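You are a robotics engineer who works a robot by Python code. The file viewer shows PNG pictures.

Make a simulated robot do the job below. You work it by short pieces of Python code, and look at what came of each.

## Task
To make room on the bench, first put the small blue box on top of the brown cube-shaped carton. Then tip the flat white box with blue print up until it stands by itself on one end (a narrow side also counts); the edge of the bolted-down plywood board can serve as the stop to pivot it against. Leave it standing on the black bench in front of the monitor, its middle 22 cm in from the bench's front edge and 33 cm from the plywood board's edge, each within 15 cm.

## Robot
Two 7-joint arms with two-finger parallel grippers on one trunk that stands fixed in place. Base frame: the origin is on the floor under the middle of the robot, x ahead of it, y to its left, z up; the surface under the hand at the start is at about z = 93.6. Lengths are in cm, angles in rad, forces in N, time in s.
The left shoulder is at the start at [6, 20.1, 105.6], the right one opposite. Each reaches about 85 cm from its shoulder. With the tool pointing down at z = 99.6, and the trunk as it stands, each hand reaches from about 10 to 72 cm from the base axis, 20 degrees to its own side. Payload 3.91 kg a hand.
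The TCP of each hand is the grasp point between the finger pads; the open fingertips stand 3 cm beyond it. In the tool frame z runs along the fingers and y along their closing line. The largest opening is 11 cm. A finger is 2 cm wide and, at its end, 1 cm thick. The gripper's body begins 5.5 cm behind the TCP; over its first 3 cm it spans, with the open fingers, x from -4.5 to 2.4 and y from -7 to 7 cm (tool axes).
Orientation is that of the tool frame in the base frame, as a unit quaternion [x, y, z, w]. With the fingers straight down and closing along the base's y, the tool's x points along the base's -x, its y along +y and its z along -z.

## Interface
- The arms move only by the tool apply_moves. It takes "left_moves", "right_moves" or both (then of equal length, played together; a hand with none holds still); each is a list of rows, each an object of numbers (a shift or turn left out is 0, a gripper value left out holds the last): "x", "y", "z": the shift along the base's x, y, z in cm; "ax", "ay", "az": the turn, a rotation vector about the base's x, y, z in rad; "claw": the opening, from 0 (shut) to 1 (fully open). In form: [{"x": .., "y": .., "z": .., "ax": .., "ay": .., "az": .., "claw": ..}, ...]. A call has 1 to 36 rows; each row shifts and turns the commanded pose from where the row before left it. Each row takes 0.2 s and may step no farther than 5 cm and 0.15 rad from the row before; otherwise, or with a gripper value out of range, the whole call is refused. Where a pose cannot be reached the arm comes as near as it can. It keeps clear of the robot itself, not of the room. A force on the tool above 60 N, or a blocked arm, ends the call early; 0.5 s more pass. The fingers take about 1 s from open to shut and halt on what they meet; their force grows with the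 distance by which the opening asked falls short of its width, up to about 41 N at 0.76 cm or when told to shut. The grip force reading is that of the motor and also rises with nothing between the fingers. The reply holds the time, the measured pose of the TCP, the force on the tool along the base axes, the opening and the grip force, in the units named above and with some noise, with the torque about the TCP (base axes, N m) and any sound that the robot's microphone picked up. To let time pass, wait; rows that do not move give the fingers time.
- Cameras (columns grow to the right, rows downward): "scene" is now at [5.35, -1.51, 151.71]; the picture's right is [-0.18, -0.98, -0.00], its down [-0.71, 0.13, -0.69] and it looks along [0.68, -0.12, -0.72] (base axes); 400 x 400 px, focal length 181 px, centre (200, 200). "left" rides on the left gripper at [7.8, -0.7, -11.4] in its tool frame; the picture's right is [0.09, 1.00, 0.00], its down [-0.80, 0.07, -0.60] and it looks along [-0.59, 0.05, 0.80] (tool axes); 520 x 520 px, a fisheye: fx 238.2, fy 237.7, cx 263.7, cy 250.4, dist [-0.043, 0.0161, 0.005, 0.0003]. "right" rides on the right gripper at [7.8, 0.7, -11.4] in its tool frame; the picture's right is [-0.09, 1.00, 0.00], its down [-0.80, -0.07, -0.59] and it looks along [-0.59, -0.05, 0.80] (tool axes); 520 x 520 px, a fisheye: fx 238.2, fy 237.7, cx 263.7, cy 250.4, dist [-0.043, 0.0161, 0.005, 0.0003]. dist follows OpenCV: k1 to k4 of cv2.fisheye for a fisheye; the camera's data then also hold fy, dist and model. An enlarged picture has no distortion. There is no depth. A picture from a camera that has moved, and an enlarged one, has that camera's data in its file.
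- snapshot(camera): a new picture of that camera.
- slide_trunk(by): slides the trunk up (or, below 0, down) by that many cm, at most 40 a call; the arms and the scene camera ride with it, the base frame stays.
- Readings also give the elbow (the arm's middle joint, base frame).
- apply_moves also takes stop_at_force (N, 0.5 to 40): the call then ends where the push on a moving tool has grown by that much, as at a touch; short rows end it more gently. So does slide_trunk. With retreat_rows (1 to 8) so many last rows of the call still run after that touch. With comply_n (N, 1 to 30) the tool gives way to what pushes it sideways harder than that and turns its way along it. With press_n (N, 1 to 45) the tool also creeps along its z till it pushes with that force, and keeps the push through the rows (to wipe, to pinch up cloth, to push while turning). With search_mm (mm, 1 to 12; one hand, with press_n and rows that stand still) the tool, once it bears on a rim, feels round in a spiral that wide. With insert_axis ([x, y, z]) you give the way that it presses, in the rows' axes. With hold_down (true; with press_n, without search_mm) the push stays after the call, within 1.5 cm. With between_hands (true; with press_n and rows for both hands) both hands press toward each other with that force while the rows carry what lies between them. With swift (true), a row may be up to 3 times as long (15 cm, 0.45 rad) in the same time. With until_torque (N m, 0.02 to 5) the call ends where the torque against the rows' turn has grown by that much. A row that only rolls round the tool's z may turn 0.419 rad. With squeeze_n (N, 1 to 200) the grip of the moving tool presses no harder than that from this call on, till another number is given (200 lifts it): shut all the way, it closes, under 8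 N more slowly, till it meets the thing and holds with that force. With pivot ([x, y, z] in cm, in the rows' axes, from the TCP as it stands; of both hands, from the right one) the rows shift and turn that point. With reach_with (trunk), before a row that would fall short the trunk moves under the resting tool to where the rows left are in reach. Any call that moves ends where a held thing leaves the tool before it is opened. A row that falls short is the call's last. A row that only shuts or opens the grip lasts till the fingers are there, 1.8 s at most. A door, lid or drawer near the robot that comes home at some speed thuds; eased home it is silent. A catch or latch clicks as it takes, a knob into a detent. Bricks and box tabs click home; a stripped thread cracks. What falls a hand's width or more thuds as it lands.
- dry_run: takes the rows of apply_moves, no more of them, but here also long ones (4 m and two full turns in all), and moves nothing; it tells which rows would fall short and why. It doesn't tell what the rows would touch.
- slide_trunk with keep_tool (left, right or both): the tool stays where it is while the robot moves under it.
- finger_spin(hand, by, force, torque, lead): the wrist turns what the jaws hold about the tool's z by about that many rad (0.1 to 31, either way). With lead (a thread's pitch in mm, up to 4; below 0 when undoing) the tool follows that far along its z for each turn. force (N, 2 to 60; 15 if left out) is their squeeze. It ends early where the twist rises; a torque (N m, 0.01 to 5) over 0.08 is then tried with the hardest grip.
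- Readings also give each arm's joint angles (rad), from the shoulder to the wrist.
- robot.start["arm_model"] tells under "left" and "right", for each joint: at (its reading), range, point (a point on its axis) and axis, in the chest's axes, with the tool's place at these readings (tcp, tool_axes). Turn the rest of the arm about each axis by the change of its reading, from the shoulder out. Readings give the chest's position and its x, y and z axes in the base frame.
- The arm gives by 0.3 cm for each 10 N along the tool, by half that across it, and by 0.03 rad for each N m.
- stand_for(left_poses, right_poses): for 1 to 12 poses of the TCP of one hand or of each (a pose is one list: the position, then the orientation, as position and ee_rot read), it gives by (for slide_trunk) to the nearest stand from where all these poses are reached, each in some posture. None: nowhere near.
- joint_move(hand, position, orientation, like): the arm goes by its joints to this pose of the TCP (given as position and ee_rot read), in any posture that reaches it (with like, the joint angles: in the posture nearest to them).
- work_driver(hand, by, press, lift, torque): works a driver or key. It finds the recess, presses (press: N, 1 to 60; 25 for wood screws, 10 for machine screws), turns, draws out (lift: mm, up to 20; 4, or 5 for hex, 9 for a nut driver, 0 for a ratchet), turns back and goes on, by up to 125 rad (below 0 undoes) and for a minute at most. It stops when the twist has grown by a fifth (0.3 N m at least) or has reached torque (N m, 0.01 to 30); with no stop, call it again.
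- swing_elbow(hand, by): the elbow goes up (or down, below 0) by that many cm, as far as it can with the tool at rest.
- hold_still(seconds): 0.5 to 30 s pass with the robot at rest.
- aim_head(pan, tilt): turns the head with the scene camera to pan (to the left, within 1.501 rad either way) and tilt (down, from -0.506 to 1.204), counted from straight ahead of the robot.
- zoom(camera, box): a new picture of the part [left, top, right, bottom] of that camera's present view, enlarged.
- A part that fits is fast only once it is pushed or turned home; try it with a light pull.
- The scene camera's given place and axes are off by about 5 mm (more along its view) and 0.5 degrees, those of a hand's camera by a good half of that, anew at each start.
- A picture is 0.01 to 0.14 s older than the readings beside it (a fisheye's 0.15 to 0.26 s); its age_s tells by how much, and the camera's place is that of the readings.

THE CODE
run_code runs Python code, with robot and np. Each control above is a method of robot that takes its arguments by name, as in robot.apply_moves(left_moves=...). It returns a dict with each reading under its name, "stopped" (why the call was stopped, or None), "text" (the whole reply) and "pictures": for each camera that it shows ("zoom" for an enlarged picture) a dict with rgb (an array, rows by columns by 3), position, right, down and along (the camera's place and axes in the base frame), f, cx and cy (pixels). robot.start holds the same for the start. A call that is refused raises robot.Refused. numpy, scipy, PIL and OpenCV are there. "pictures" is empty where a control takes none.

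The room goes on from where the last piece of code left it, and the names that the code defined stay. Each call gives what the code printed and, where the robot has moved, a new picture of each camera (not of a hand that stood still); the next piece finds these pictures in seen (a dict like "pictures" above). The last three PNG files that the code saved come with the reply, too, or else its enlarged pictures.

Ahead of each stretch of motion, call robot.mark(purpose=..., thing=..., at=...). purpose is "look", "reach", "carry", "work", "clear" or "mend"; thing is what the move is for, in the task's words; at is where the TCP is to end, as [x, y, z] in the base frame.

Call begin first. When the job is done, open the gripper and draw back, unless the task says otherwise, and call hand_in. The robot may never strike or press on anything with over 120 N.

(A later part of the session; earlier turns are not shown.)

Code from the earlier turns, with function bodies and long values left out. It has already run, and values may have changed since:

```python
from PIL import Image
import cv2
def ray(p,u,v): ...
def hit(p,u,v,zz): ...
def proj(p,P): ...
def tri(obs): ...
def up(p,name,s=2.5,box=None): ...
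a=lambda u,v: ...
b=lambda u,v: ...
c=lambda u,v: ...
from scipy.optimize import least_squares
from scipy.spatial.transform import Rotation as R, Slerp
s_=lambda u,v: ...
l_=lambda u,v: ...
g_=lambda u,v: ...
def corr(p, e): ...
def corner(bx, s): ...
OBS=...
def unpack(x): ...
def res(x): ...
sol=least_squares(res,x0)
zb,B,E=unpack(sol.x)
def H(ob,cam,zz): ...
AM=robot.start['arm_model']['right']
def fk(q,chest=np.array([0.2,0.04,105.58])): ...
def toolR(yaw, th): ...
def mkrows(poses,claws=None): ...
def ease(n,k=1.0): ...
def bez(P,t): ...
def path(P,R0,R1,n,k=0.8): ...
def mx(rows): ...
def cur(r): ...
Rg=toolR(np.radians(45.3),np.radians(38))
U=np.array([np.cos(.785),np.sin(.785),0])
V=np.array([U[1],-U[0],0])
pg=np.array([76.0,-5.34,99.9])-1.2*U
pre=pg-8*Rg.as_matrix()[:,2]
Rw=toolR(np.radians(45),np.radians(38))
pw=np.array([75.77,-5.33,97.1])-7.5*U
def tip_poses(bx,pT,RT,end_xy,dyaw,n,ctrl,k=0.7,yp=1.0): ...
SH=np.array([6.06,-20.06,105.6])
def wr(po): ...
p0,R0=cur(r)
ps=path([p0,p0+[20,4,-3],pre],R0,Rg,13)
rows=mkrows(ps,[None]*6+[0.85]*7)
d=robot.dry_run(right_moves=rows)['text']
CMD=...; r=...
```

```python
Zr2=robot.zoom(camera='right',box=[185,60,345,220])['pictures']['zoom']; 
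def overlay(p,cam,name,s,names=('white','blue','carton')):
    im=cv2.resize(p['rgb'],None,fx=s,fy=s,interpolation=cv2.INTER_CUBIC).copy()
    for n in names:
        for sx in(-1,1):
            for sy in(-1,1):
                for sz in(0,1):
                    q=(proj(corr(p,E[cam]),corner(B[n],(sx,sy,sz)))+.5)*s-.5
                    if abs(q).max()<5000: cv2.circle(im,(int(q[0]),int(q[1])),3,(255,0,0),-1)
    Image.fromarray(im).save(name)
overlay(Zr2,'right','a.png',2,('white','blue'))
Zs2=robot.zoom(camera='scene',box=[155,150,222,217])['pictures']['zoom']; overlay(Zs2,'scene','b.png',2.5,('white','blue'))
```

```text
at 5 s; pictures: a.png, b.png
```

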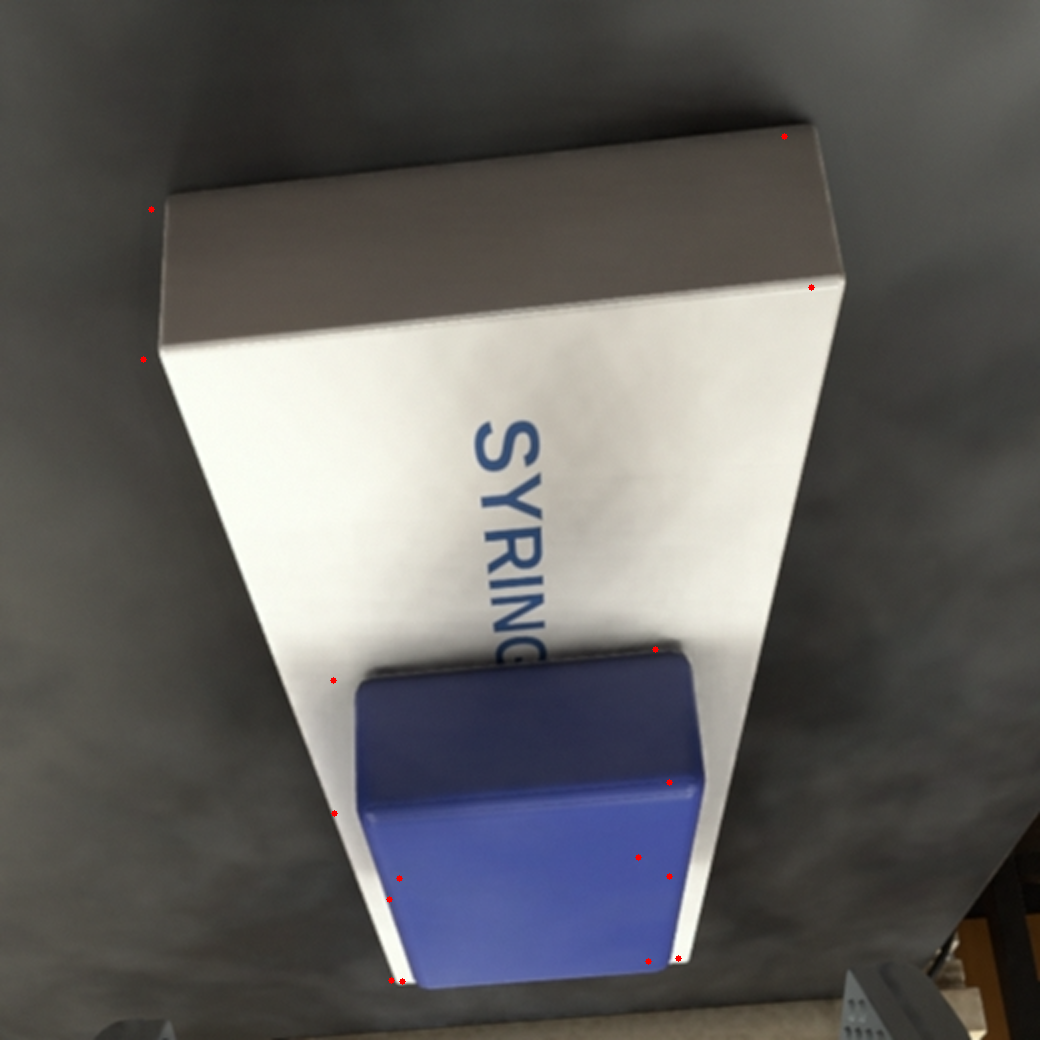

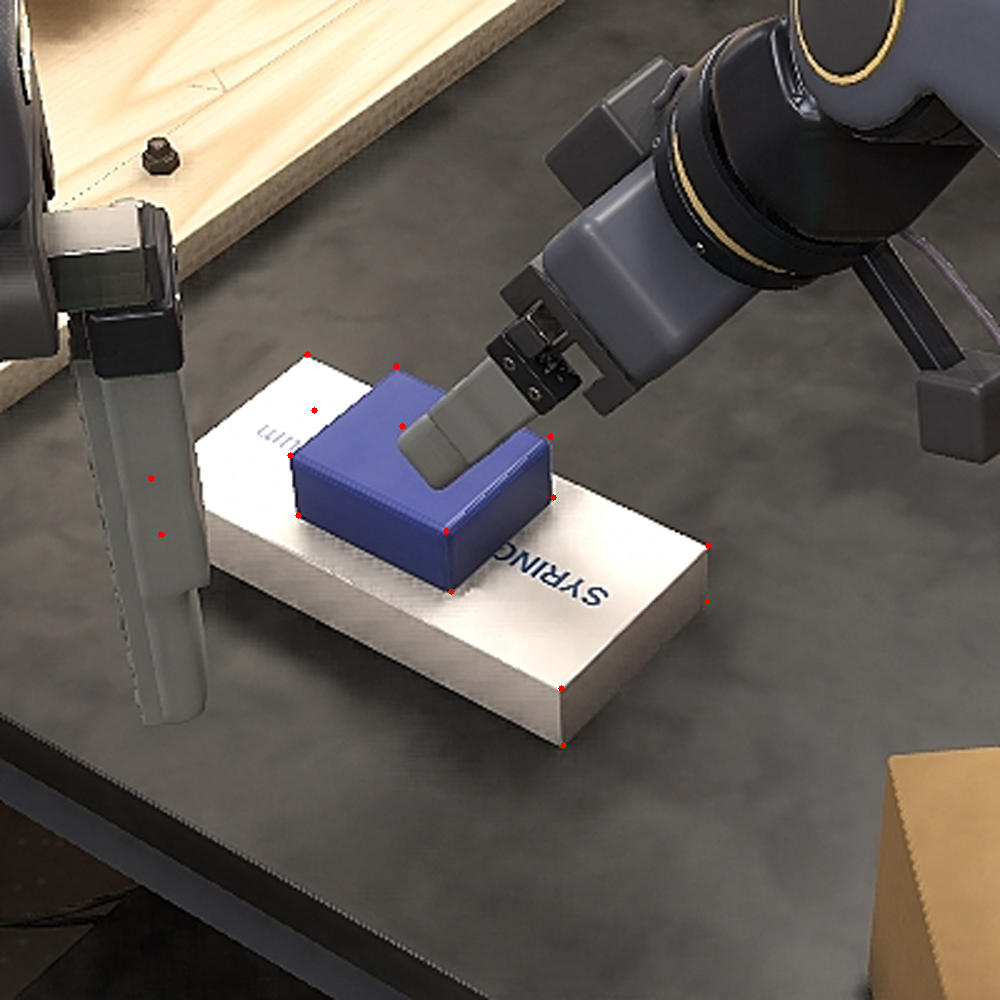

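```python
c2=lambda u,v:(Zr2,u/2-.25,v/2-.25)
a2=lambda u,v:(Zs2,u/2.5-.3,v/2.5-.3)
OBS+=[('white',(-1,1,1),'right',c2(846,277)),('white',(-1,1,0),'right',c2(815,123)),('white',(-1,-1,1),'right',c2(158,350)),('white',(-1,-1,0),'right',c2(167,194)),
('white',(1,1,1),'right',c2(690,962)),('white',(1,-1,1),'right',c2(393,984)),
('blue',(-1,1,1),'right',c2(706,782)),('blue',(-1,-1,1),'right',c2(356,812)),('blue',(-1,1,0),'right',c2(688,648)),('blue',(-1,-1,0),'right',c2(356,679)),('blue',(1,1,1),'right',c2(668,970)),('blue',(1,-1,1),'right',c2(418,989)),
('white',(-1,1,1),'scene',a2(562,689)),('white',(-1,1,0),'scene',a2(563,745)),('white',(-1,-1,1),'scene',a2(709,546)),('white',(1,-1,1),'scene',a2(307,355))]
sol=least_squares(res,sol.x,loss='soft_l1'); zb,B,E=unpack(sol.x)
print(zb,B,E,np.abs(sol.fun).max(),sep='\n')
print(np.sqrt(np.diag(np.linalg.inv(sol.jac.T@sol.jac)))[:19])
overlay(Zr2,'right','a.png',2,('white','blue'))
# check the camera mount on the fingertips
Zf=robot.zoom(camera='right',box=[150,150,380,380])['pictures']['zoom']
im=cv2.resize(Zf['rgb'],None,fx=2,fy=2,interpolation=cv2.INTER_CUBIC).copy()
pc,Rc=cur(r)
for sy in(-1,1):
    for sx in(-1,1):
        P=pc+Rc.apply([sx*1.0,sy*r['right_gripper_width']/2,3])
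        for pp,col in((corr(Zf,E['right']),(255,0,0)),(Zf,(0,255,0))):
            q=(proj(pp,P)+.5)*2-.5; cv2.circle(im,(int(q[0]),int(q[1])),3,col,-1)
Image.fromarray(im).save('b.png')
```

```text
94.03346037642758
{'carton': array([ 49.612, -21.657,  94.033,  -0.058,   9.802,  10.823,   9.756]), 'white': array([75.093, -5.463, 94.033,  0.781, 17.772,  8.361,  2.699]), 'blue': array([75.22 , -5.373, 96.732,  0.782,  6.709,  5.798,  2.756])}
{'scene': array([-0.33 ,  0.449, -0.035, -0.013,  0.004, -0.004]), 'right': array([-0.086, -0.27 ,  0.657,  0.005,  0.001, -0.002]), 'left': array([-0.037,  0.124, -0.532,  0.001, -0.004,  0.   ])}
2.7006421313544706
[0.264 0.152 0.232 0.004 0.073 0.064 0.083 0.181 0.245 0.004 0.151 0.067
 0.04  0.176 0.241 0.006 0.08  0.055 0.047]
at 5 s; pictures: a.png, b.png
```

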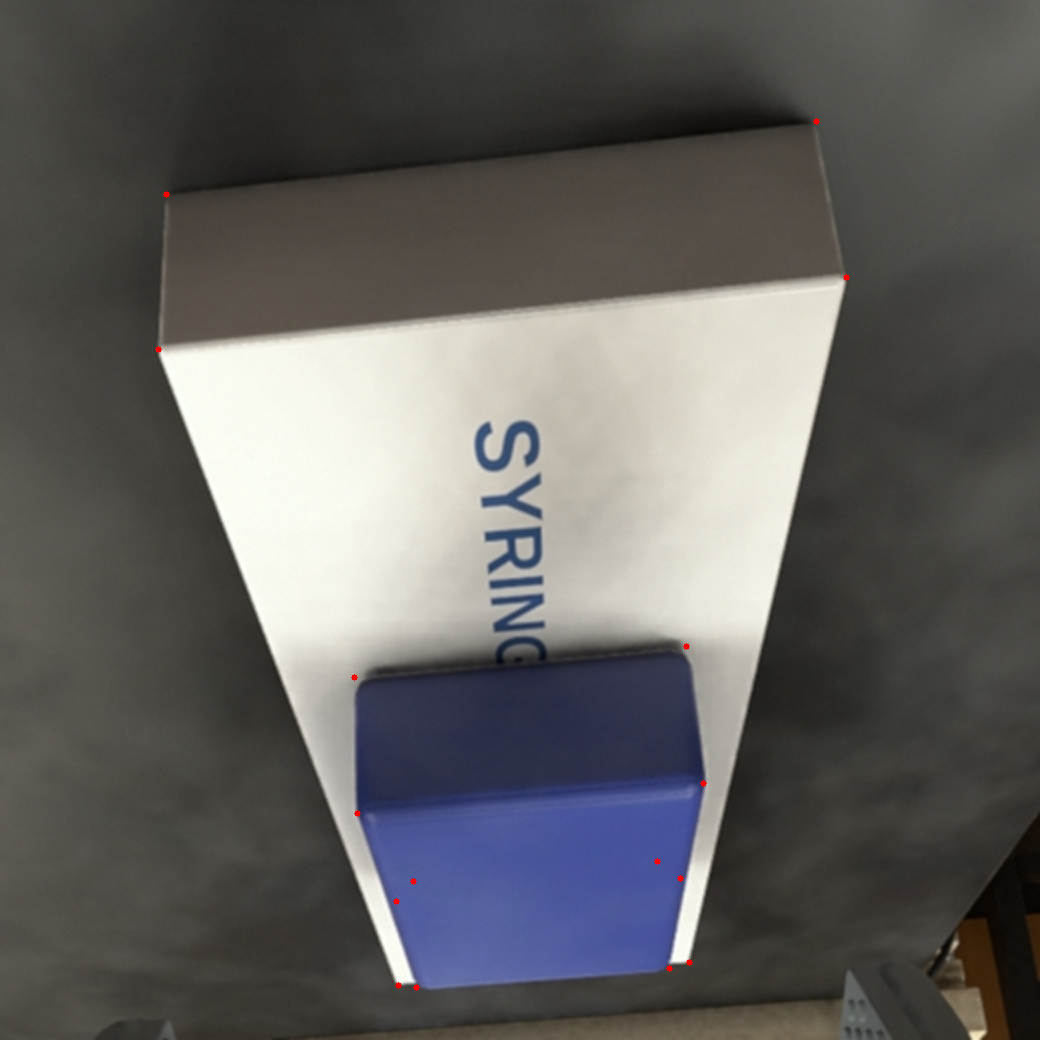

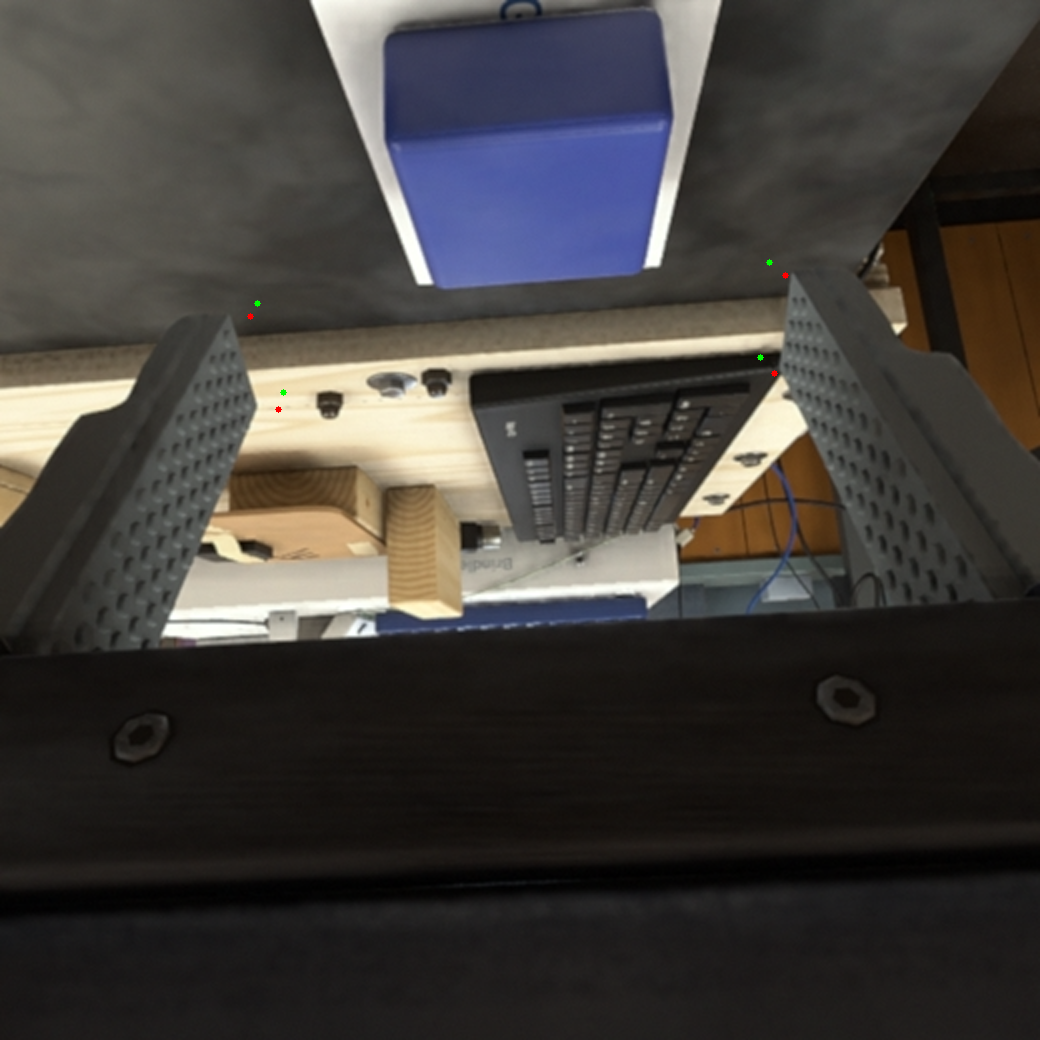

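```python
Rg=toolR(0.782,np.radians(38))
pg=np.array([75.22,-5.37,100.15])-1.2*U
robot.mark(purpose='reach',thing='small blue box',at=[float(v) for v in pg])
ps=path([CMD[0],pg],CMD[1],Rg,6)
rows=mkrows(ps,[0.85,0.85,0.8,0.75,0.75,0.75])
r=robot.apply_moves(right_moves=rows); CMD=ps[-1]; print(r['text'])
if r['stopped'] is None and abs(r['right_wrist_force'][2])<3:
    r=robot.apply_moves(right_moves=[{'claw':0.0}],squeeze_n=14); print(r['text'])
```

```text
time: 7.0
left_position: [37.03, 7.73, 130.73]
left_ee_rot: [0.0, 1.0, 0.0, -0.001]
left_wrist_force: [-0.9, -0.3, -0.4]
left_wrist_torque: [-0.01, -0.01, 0.01]
left_gripper_width: 11.01
left_gripper_force: 0.0
left_joint angles: [-0.656, 0.243, 0.024, 1.384, -0.279, 1.733, 0.667]
left_elbow: [12.43, 26.7, 146.03]
right_position: [74.28, -6.15, 100.45]
right_ee_rot: [-0.36, 0.873, 0.125, 0.305]
right_wrist_force: [-0.4, 0.7, -0.6]
right_wrist_torque: [0.0, 0.02, -0.01]
right_gripper_width: 8.29
right_gripper_force: 0.0
right_joint angles: [0.086, 1.185, 0.478, 0.848, -0.468, 0.71, -0.576]
right_elbow: [37.06, -26.97, 124.73]
right joints allow a turn about the tool's z of: [4.014, -2.618]
trunk travel left (down, up): [-58.0, 1.0]
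chest position: [0.19, 0.02, 113.64]
chest axes: [[1.0, 0.0, -0.0023], [0.0, 1.0, 0.0001], [0.0023, -0.0001, 1.0]]
head pan, tilt: [-0.178, 0.805]
time: 9.4
left_position: [37.05, 7.73, 130.73]
left_ee_rot: [0.0, 1.0, 0.0, -0.001]
left_wrist_force: [-0.2, -0.2, -0.6]
left_mean force: [0.06, -0.15, -0.09]
left_wrist_torque: [0.0, -0.01, -0.03]
left_gripper_width: 11.01
left_gripper_force: 0.1
left_joint angles: [-0.656, 0.244, 0.024, 1.384, -0.279, 1.733, 0.667]
left_elbow: [12.31, 26.65, 146.26]
right_position: [74.26, -6.12, 100.46]
right_ee_rot: [-0.36, 0.873, 0.126, 0.303]
right_wrist_force: [0.3, -0.1, -0.4]
right_mean force: [-0.11, 0.07, 0.08]
right_wrist_torque: [0.02, 0.03, 0.0]
right_gripper_width: 5.95
right_gripper_force: 11.7
right_joint angles: [0.084, 1.185, 0.478, 0.848, -0.466, 0.712, -0.576]
right_elbow: [37.06, -26.97, 124.73]
right joints allow a turn about the tool's z of: [4.014, -2.618]
trunk travel left (down, up): [-58.0, 1.0]
chest position: [0.19, 0.02, 113.64]
chest axes: [[1.0, 0.0, -0.0023], [0.0, 1.0, 0.0001], [0.0023, -0.0001, 1.0]]
head pan, tilt: [-0.178, 0.805]
at 9 s; pictures: scene, right
```

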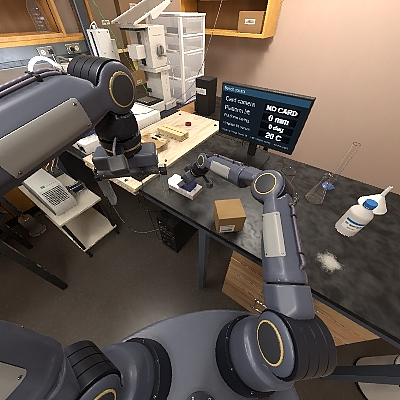

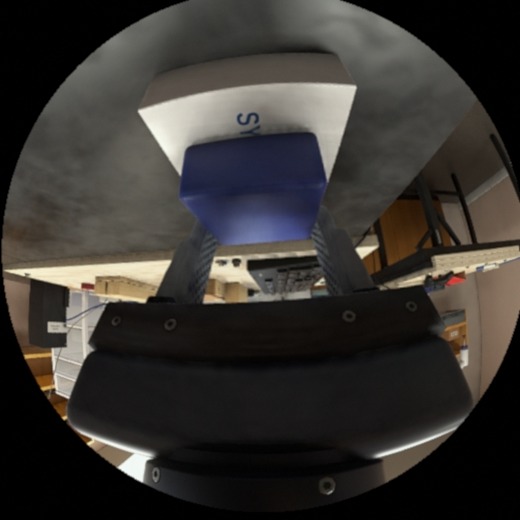

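```python
Zr3=robot.zoom(camera='right',box=[125,35,375,285])['pictures']['zoom']
pm,Rm=cur(r); OFF=pm-CMD[0]; print(OFF)
CMD=(pm,CMD[1])
hold=np.array([75.22,-5.37,96.73])-pm
top=np.array([49.61,-21.66,103.79])
pl=top-hold; print(pl)
robot.mark(purpose='carry',thing='small blue box',at=[float(v) for v in pl])
above=pl+[0,0,1.2]
ps=path([pm,pm+[0,0,11],pm+[-8,-5,13],above+[0,0,6],above],Rg,Rg,16)
rows=mkrows(ps); print(mx(rows)); print(np.round([p[0] for p in ps],1))
d=robot.dry_run(right_moves=rows)['text']; print(d)
if d.startswith('every'):
    r=robot.apply_moves(right_moves=rows); CMD=ps[-1]; print(r['text'])
```

```text
[-0.111  0.098  0.31 ]
[ 48.65 -22.41 107.52]
(np.float64(4.078667256616348), np.float64(0.0))
[[ 74.3  -6.1 100.5]
 [ 74.2  -6.1 101.4]
 [ 74.1  -6.2 102.9]
 [ 73.7  -6.5 104.7]
 [ 72.8  -7.  106.7]
 [ 71.3  -8.  108.5]
 [ 69.2  -9.3 110.1]
 [ 66.5 -11.  111.3]
 [ 63.3 -13.1 112.2]
 [ 59.8 -15.3 112.6]
 [ 56.5 -17.4 112.7]
 [ 53.6 -19.2 112.3]
 [ 51.3 -20.7 111.7]
 [ 49.8 -21.7 110.9]
 [ 49.  -22.2 110. ]
 [ 48.7 -22.4 109.2]
 [ 48.7 -22.4 108.7]]
every row is in reach
time: 13.0
left_position: [37.04, 7.66, 130.73]
left_ee_rot: [0.0, 1.0, 0.001, -0.001]
left_wrist_force: [-0.1, -0.1, -0.8]
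left_wrist_torque: [0.01, 0.02, -0.01]
left_gripper_width: 11.01
left_gripper_force: 0.1
left_joint angles: [-0.654, 0.246, 0.023, 1.381, -0.279, 1.733, 0.665]
left_elbow: [12.31, 26.65, 146.26]
right_position: [48.69, -22.38, 108.57]
right_ee_rot: [-0.36, 0.873, 0.125, 0.303]
right_wrist_force: [-0.1, -0.5, -0.7]
right_wrist_torque: [-0.01, -0.04, 0.02]
right_gripper_width: 5.95
right_gripper_force: 12.1
right_joint angles: [0.864, 0.351, 0.808, 1.934, -0.093, 0.52, -0.939]
right_elbow: [13.45, -39.35, 140.14]
right joints allow a turn about the tool's z of: [4.538, -2.967]
trunk travel left (down, up): [-58.0, 1.0]
chest position: [0.21, -0.04, 113.53]
chest axes: [[1.0, 0.0, -0.0014], [0.0, 1.0, 0.0006], [0.0014, -0.0006, 1.0]]
head pan, tilt: [-0.178, 0.805]
at 13 s; pictures: scene, right, 029_zoom.png
```

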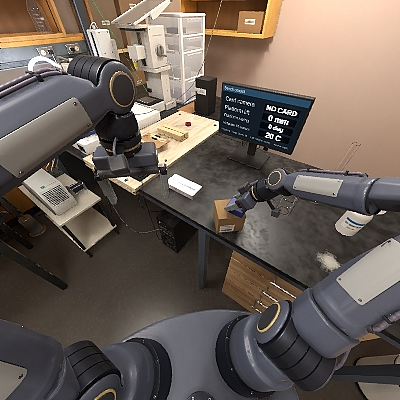

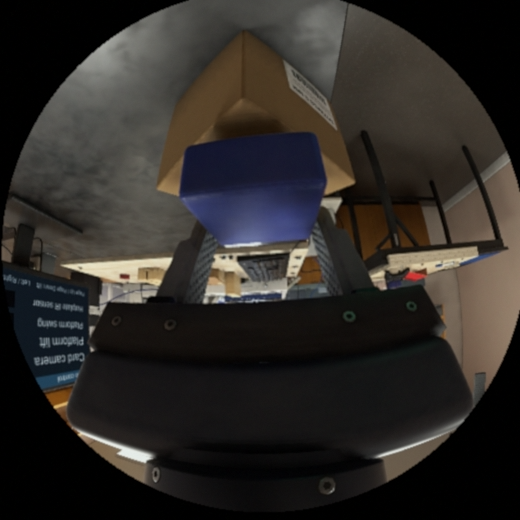

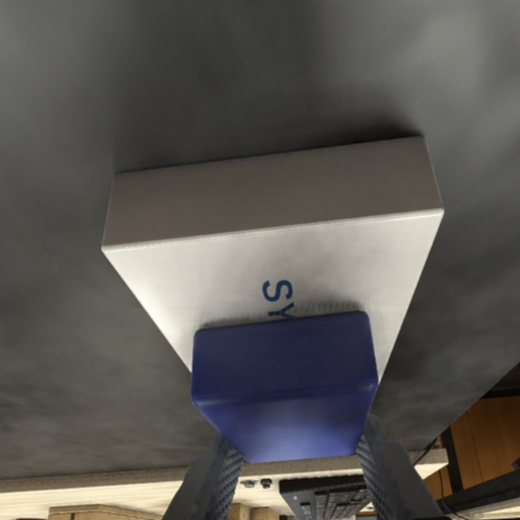

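```python
r=robot.apply_moves(right_moves=[{'z':-0.4}]*2+[{'z':-0.2}]*6,stop_at_force=2.5); print(r['text'])
Zs3=robot.zoom(camera='scene',box=[200,175,267,242])['pictures']['zoom']; overlay(Zs3,'scene','a.png',2.5,('carton',))
Zs4=robot.zoom(camera='scene',box=[150,150,217,217])['pictures']['zoom']; overlay(Zs4,'scene','b.png',2.5,('white',))
```

```text
time: 14.8
left_position: [37.04, 7.67, 130.72]
left_ee_rot: [-0.001, 1.0, 0.001, -0.001]
left_wrist_force: [0.3, -1.1, -0.1]
left_wrist_torque: [0.01, 0.02, 0.03]
left_gripper_width: 11.01
left_gripper_force: 0.1
left_joint angles: [-0.654, 0.246, 0.023, 1.381, -0.279, 1.733, 0.663]
left_elbow: [12.31, 26.65, 146.26]
right_position: [48.69, -22.62, 107.32]
right_ee_rot: [-0.359, 0.874, 0.126, 0.304]
right_wrist_force: [-0.5, 0.3, 0.9]
right_wrist_torque: [0.05, 0.0, -0.01]
right_gripper_width: 5.95
right_gripper_force: 11.7
right_joint angles: [0.859, 0.377, 0.791, 1.944, -0.108, 0.49, -0.944]
right_elbow: [14.16, -40.03, 140.03]
right joints allow a turn about the tool's z of: [4.538, -2.967]
trunk travel left (down, up): [-58.0, 1.0]
chest position: [0.21, -0.03, 113.53]
chest axes: [[1.0, 0.0, -0.0014], [0.0, 1.0, 0.0006], [0.0014, -0.0006, 1.0]]
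head pan, tilt: [-0.178, 0.805]
stopped in row 6 (right hand): the force on the tool changed by as much as was asked; the commanded pose now lies on the row's line, as far along as the tool got
at 15 s; pictures: scene, right, a.png, b.png
```

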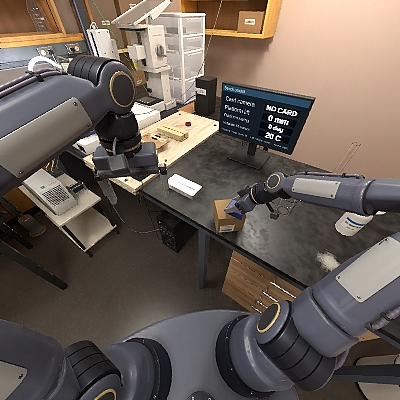

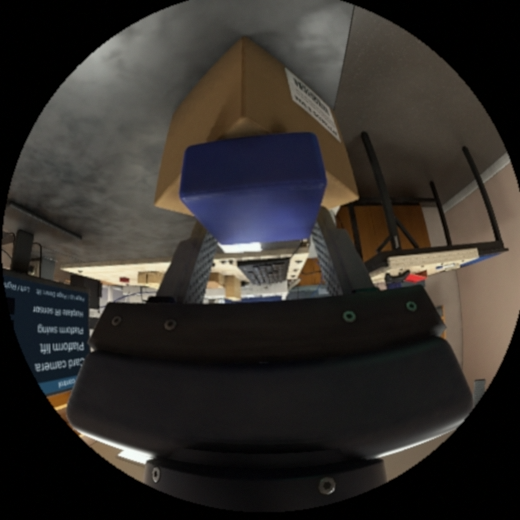

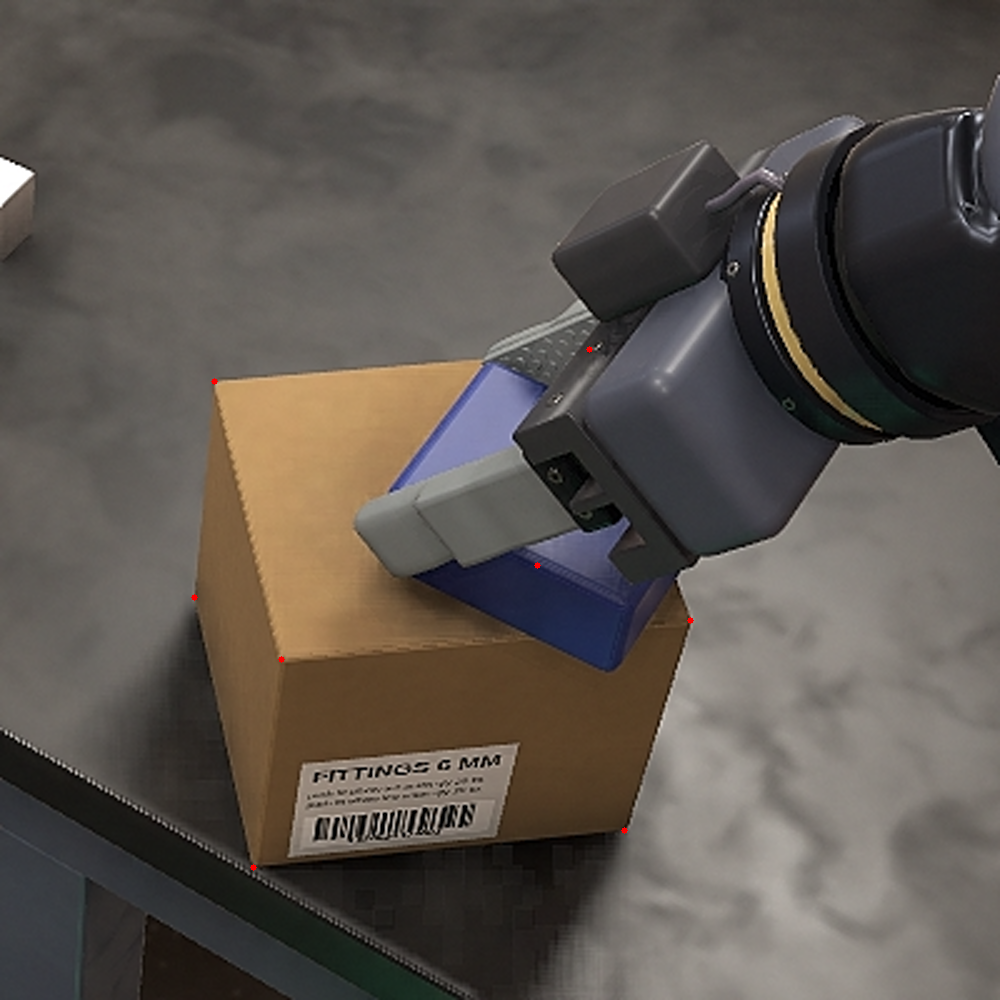

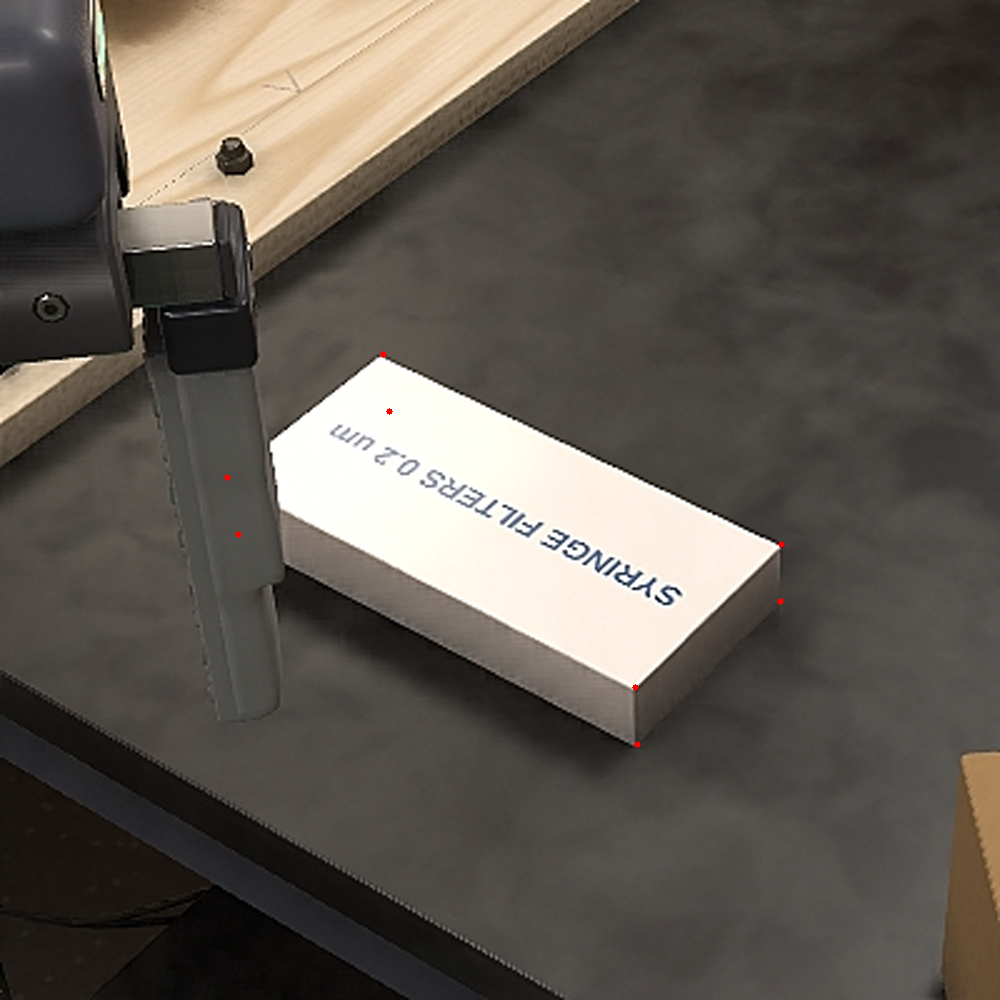

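```python
pm2,Rm2=cur(r)
B['blue2']=B['blue'].copy(); B['blue2'][:3]+=pm2-pm
overlay(Zs3,'scene','a.png',2.5,('blue2',))
Zr4=robot.zoom(camera='right',box=[135,25,385,275])['pictures']['zoom']; overlay(Zr4,'right','b.png',2,('blue2','carton'))
overlay(Zr3,'right','c.png',2,('blue','white'))
a3=lambda u,v:(Zs3,u/2.5-.3,v/2.5-.3)
print(H(a3(612,673),'scene',103.7),H(a3(628,604),'scene',106.45),H(a3(487,360),'scene',106.45),H(a3(385,493),'scene',106.45))
print([corner(B['blue2'],(sx,sy,0)) for sx in(-1,1) for sy in(-1,1)])
```

```text
[ 43.211 -24.252 103.7  ] [ 43.301 -24.208 106.45 ] [ 51.956 -23.237 106.45 ] [ 47.862 -19.23  106.45 ]
[array([ 49.315, -26.294, 103.592]), array([ 45.227, -22.182, 103.592]), array([ 54.073, -21.564, 103.592]), array([ 49.984, -17.452, 103.592])]
at 15 s; pictures: a.png, b.png, c.png
```

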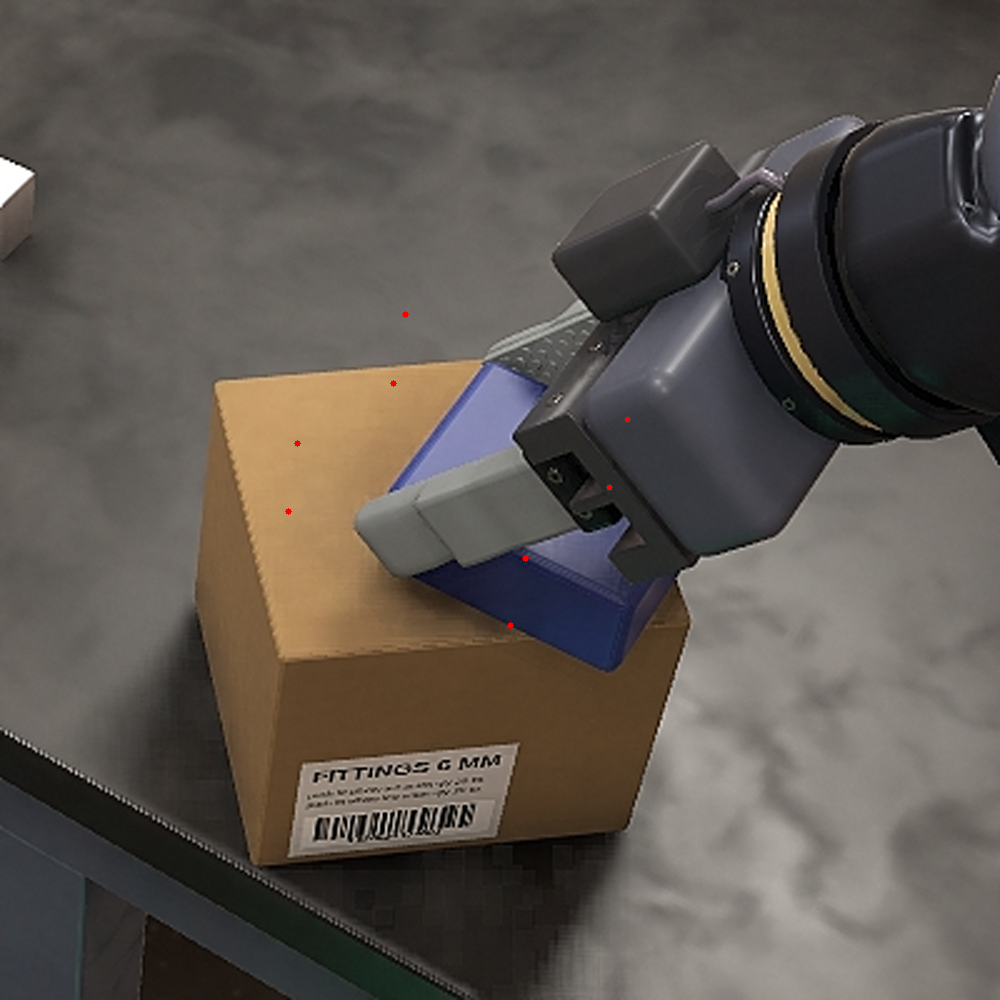

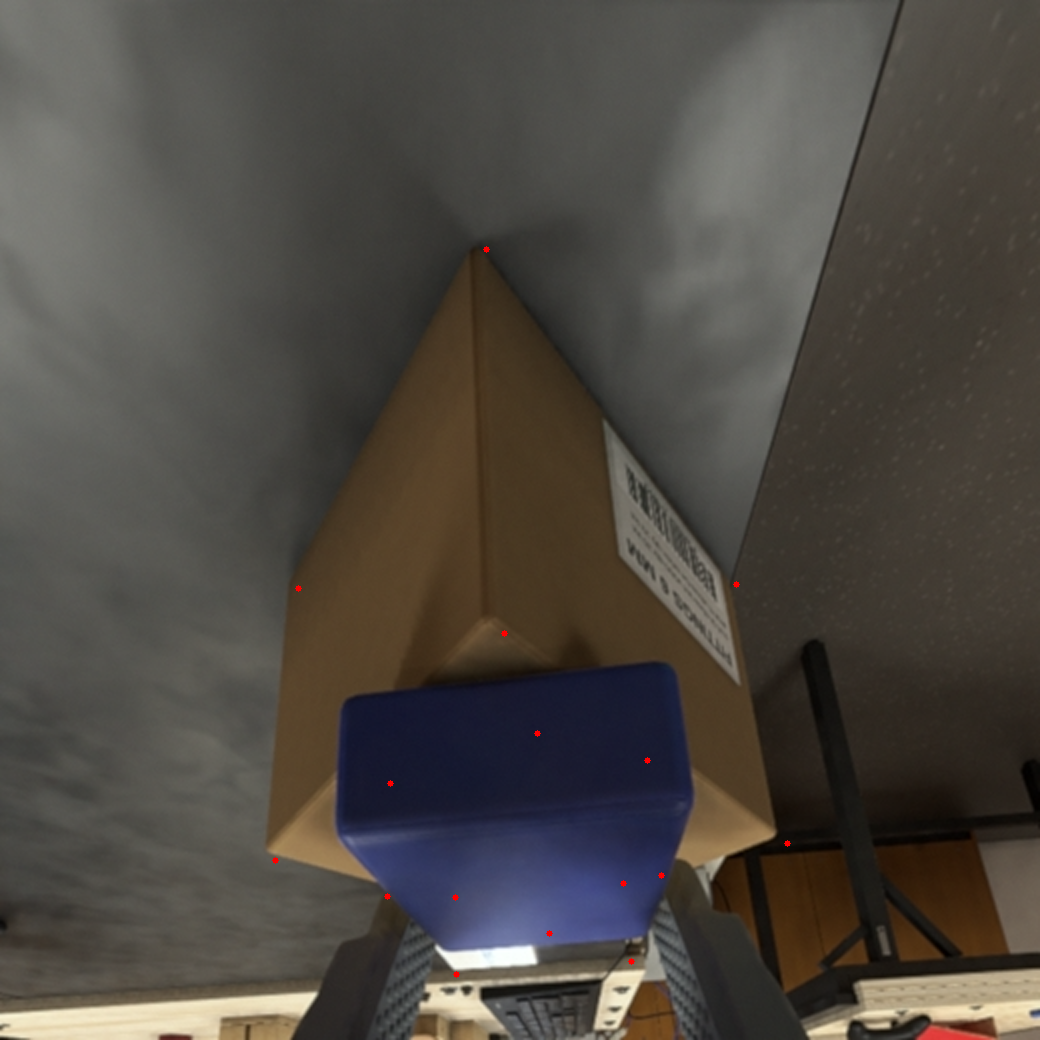

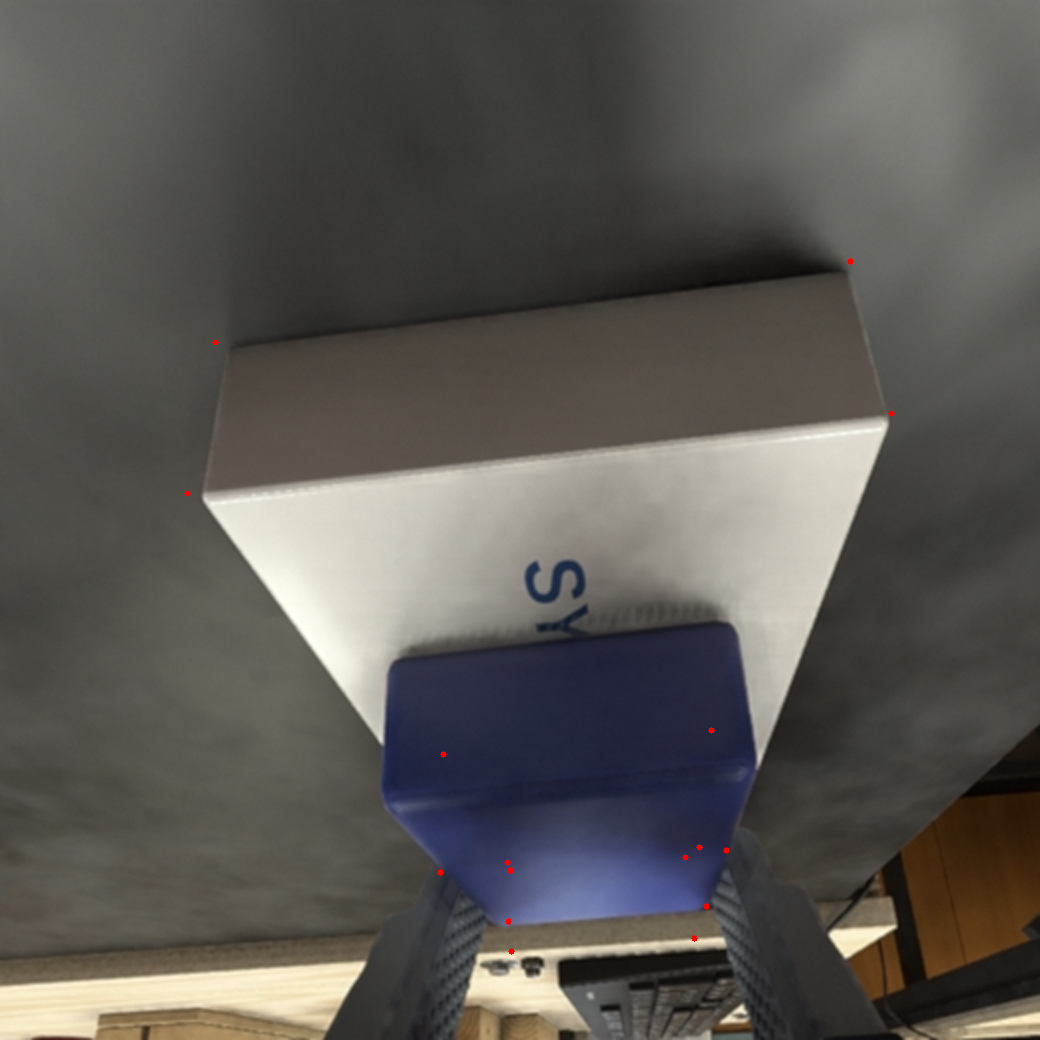

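```python
robot.mark(purpose='mend',thing='small blue box',at=[50.7,-20.55,107.35])
rows=[{'z':0.5,'x':0.1,'y':0.1},{'z':0.3,'x':0.5,'y':0.5},{'x':0.8,'y':0.85},{'x':0.5,'y':0.5,'z':-0.15},{'x':0.1,'y':0.1,'z':-0.35},{'z':-0.3}]
r=robot.apply_moves(right_moves=rows); print(r['text'])
Zs3=robot.zoom(camera='scene',box=[200,175,267,242])['pictures']['zoom']; overlay(Zs3,'scene','a.png',2.5,('carton',))
```

```text
time: 16.2
left_position: [37.02, 7.67, 130.74]
left_ee_rot: [0.0, 1.0, 0.001, -0.001]
left_wrist_force: [0.2, -0.5, -0.2]
left_wrist_torque: [-0.01, 0.0, 0.01]
left_gripper_width: 11.01
left_gripper_force: 0.0
left_joint angles: [-0.656, 0.246, 0.023, 1.382, -0.279, 1.733, 0.665]
left_elbow: [12.31, 26.65, 146.26]
right_position: [50.49, -20.54, 107.48]
right_ee_rot: [-0.36, 0.873, 0.125, 0.304]
right_wrist_force: [0.9, -0.5, 1.1]
right_wrist_torque: [0.07, 0.02, 0.05]
right_gripper_width: 5.95
right_gripper_force: 12.3
right_joint angles: [0.717, 0.419, 0.714, 1.899, -0.178, 0.473, -0.834]
right_elbow: [16.53, -39.08, 139.56]
right joints allow a turn about the tool's z of: [4.712, -2.967]
trunk travel left (down, up): [-58.0, 1.0]
chest position: [0.21, -0.03, 113.53]
chest axes: [[1.0, 0.0, -0.0014], [0.0, 1.0, 0.0006], [0.0014, -0.0006, 1.0]]
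head pan, tilt: [-0.178, 0.805]
at 16 s; pictures: scene, right, a.png
```

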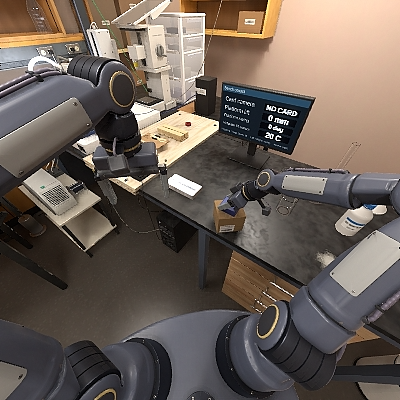

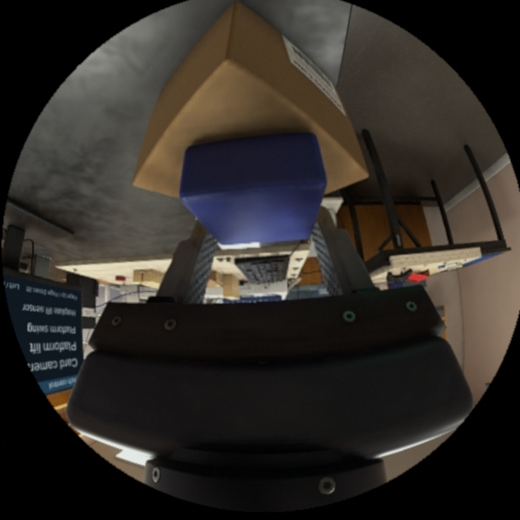

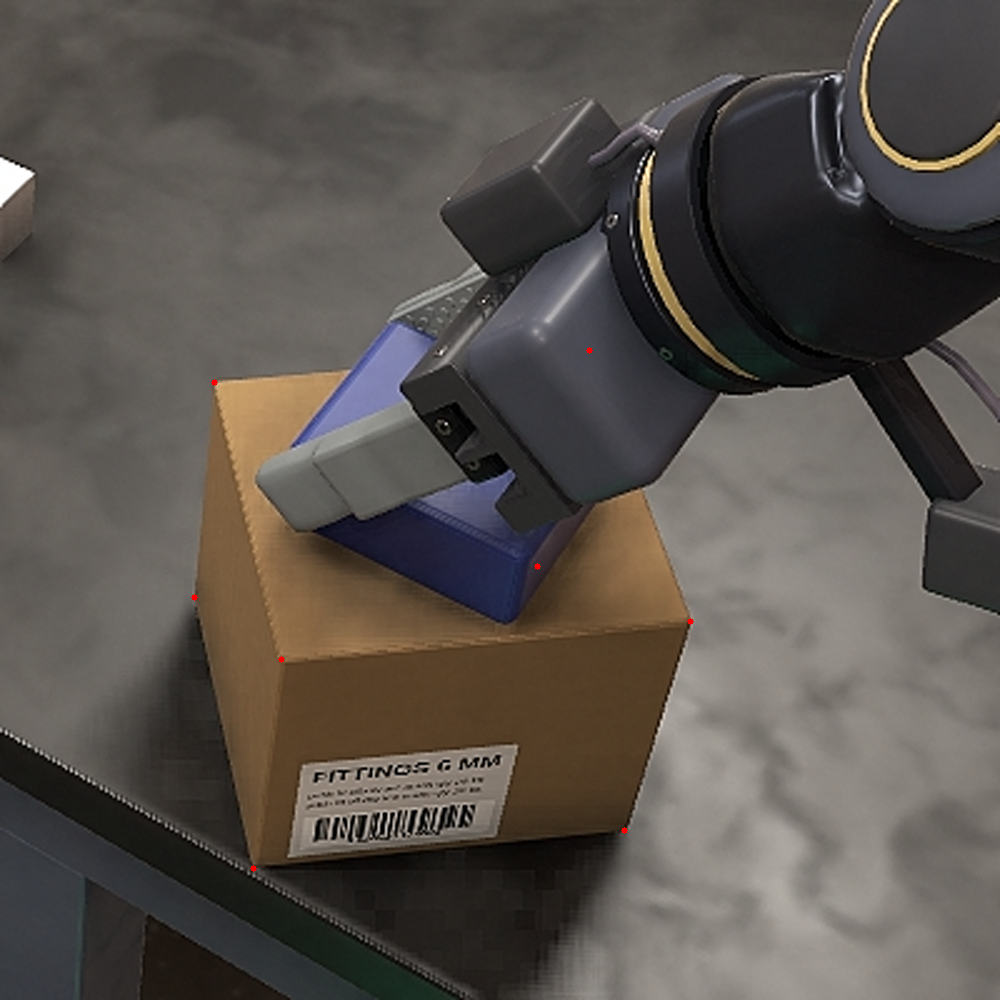

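```python
c3=lambda u,v:(Zr3,u/2-.25,v/2-.25)
c4=lambda u,v:(Zr4,u/2-.25,v/2-.25)
OBS+=[('white',(-1,1,1),'right',c3(890,420)),('white',(-1,1,0),'right',c3(848,270)),('white',(-1,-1,1),'right',c3(202,497)),('white',(-1,-1,0),'right',c3(232,347)),
('carton',(-1,-1,1),'right',c4(489,618)),('carton',(-1,-1,0),'right',c4(476,243)),('carton',(1,-1,1),'right',c4(265,851)),('carton',(-1,1,1),'right',c4(778,836))]
sol=least_squares(res,sol.x,loss='soft_l1'); zb,B,E=unpack(sol.x)
print(zb,B,E,np.abs(sol.fun).max(),sep='\n')
B['blue2']=np.r_[49.5,-21.7,zb+B['carton'][6],B['blue'][3:]]
def sd(bx,P):
    cx,cy,z0,yaw,L,W,Hh=bx
    q=np.abs(R.from_euler('z',-yaw).apply(np.atleast_2d(P)-[cx,cy,z0+Hh/2]))-[L/2,W/2,Hh/2]
    return np.linalg.norm(np.maximum(q,0),axis=1)+np.minimum(q.max(1),0)
def handpts(w):
    P=[];rad=[];nm=[]
    for sy in(-1,1):
        for zz in np.linspace(3,-5.5,8):
            for xx in(-1,1):
                for yy in(0,1.0 if zz>0 else 2): P.append([xx,sy*(w/2+yy),zz]);rad.append(0);nm.append('finger')
    for xx in(-4.5,-1,2.4):
        for yy in np.linspace(-7,7,8):
            for zz in(-5.5,-8.5,-11): P.append([xx,yy,zz]);rad.append(0);nm.append('body')
    P.append([8.75,.8,-12.7]);rad.append(2.8);nm.append('cam')
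    P.append([-6,0,-9.5]);rad.append(3);nm.append('top')
    for zz in(-13,-17,-20.5): P.append([0,0,zz]);rad.append(5.3);nm.append('wrist')
    return np.array(P),np.array(rad),nm
def clear(poses,w,names=('carton','blue2')):
    P,rad,nm=handpts(w);best=(99,)
    for i,(p,Rr) in enumerate(poses):
        W_=p+Rr.apply(P)
        for n in names:
            d=sd(B[n],W_)-rad;j=d.argmin()
            if d[j]<best[0]: best=(round(d[j],2),i,n,nm[j])
    return best
SH=np.array([6.2,-20.06,113.6])
wb=B['white']; Uw=np.array([np.cos(wb[3]),np.sin(wb[3]),0])
def wgrasp(th,s):
    t=np.radians(th); return np.r_[wb[:2],zb+0.5+3*np.cos(t)+np.sin(t)]-(wb[4]/2-s)*Uw, toolR(wb[3],t)
for th,s in[(30,1.5),(35,1.5),(35,2.5),(40,2),(45,2)]:
    pw,Rw=wgrasp(th,s)
    for dy,ctrl,end in[(90,[(70,-2),(61,-11)],(70.5,-21)),(90,[(72,-1),(60,-11)],(70.5,-21))]:
        tp,ft=tip_poses(wb,pw,Rw,end,np.radians(dy),24,ctrl)
        print(th,s,dy,ctrl,'maxwrist',round(max(np.linalg.norm(wr(p)-SH) for p in tp),1),clear(tp,8.4),'minfront',round(min(f@V-43.4 for f in ft),1))
```

```text
93.85382725338732
{'carton': array([ 50.112, -21.53 ,  93.854,  -0.051,   9.871,  10.895,   9.701]), 'white': array([75.583, -4.958, 93.854,  0.789, 18.031,  8.463,  2.755]), 'blue': array([75.693, -4.897, 96.609,  0.793,  6.771,  5.875,  2.806])}
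{'scene': array([-0.234,  0.599, -0.136, -0.009, -0.001, -0.01 ]), 'right': array([-0.182, -0.116,  0.991,  0.002,  0.008, -0.006]), 'left': array([ 0.065,  0.254, -0.225,  0.   , -0.002, -0.004])}
3.3401901338509106
30 1.5 90 [(70, -2), (61, -11)] maxwrist 64.4 (np.float64(1.98), 0, 'carton', 'cam') minfront 9.8
30 1.5 90 [(72, -1), (60, -11)] maxwrist 64.9 (np.float64(1.98), 0, 'carton', 'cam') minfront 9.9
35 1.5 90 [(70, -2), (61, -11)] maxwrist 64.2 (np.float64(1.6), 0, 'carton', 'cam') minfront 9.8
35 1.5 90 [(72, -1), (60, -11)] maxwrist 64.6 (np.float64(1.6), 0, 'carton', 'cam') minfront 9.9
35 2.5 90 [(70, -2), (61, -11)] maxwrist 64.1 (np.float64(2.27), 0, 'carton', 'cam') minfront 9.8
35 2.5 90 [(72, -1), (60, -11)] maxwrist 64.6 (np.float64(2.27), 0, 'carton', 'cam') minfront 9.9
40 2 90 [(70, -2), (61, -11)] maxwrist 64.0 (np.float64(1.66), 0, 'carton', 'cam') minfront 9.8
40 2 90 [(72, -1), (60, -11)] maxwrist 64.4 (np.float64(1.66), 0, 'carton', 'cam') minfront 9.9
45 2 90 [(70, -2), (61, -11)] maxwrist 64.0 (np.float64(1.46), 0, 'carton', 'cam') minfront 9.8
45 2 90 [(72, -1), (60, -11)] maxwrist 64.3 (np.float64(1.46), 0, 'carton', 'cam') minfront 9.9
at 16 s; pictures: none, as the robot has not moved
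```

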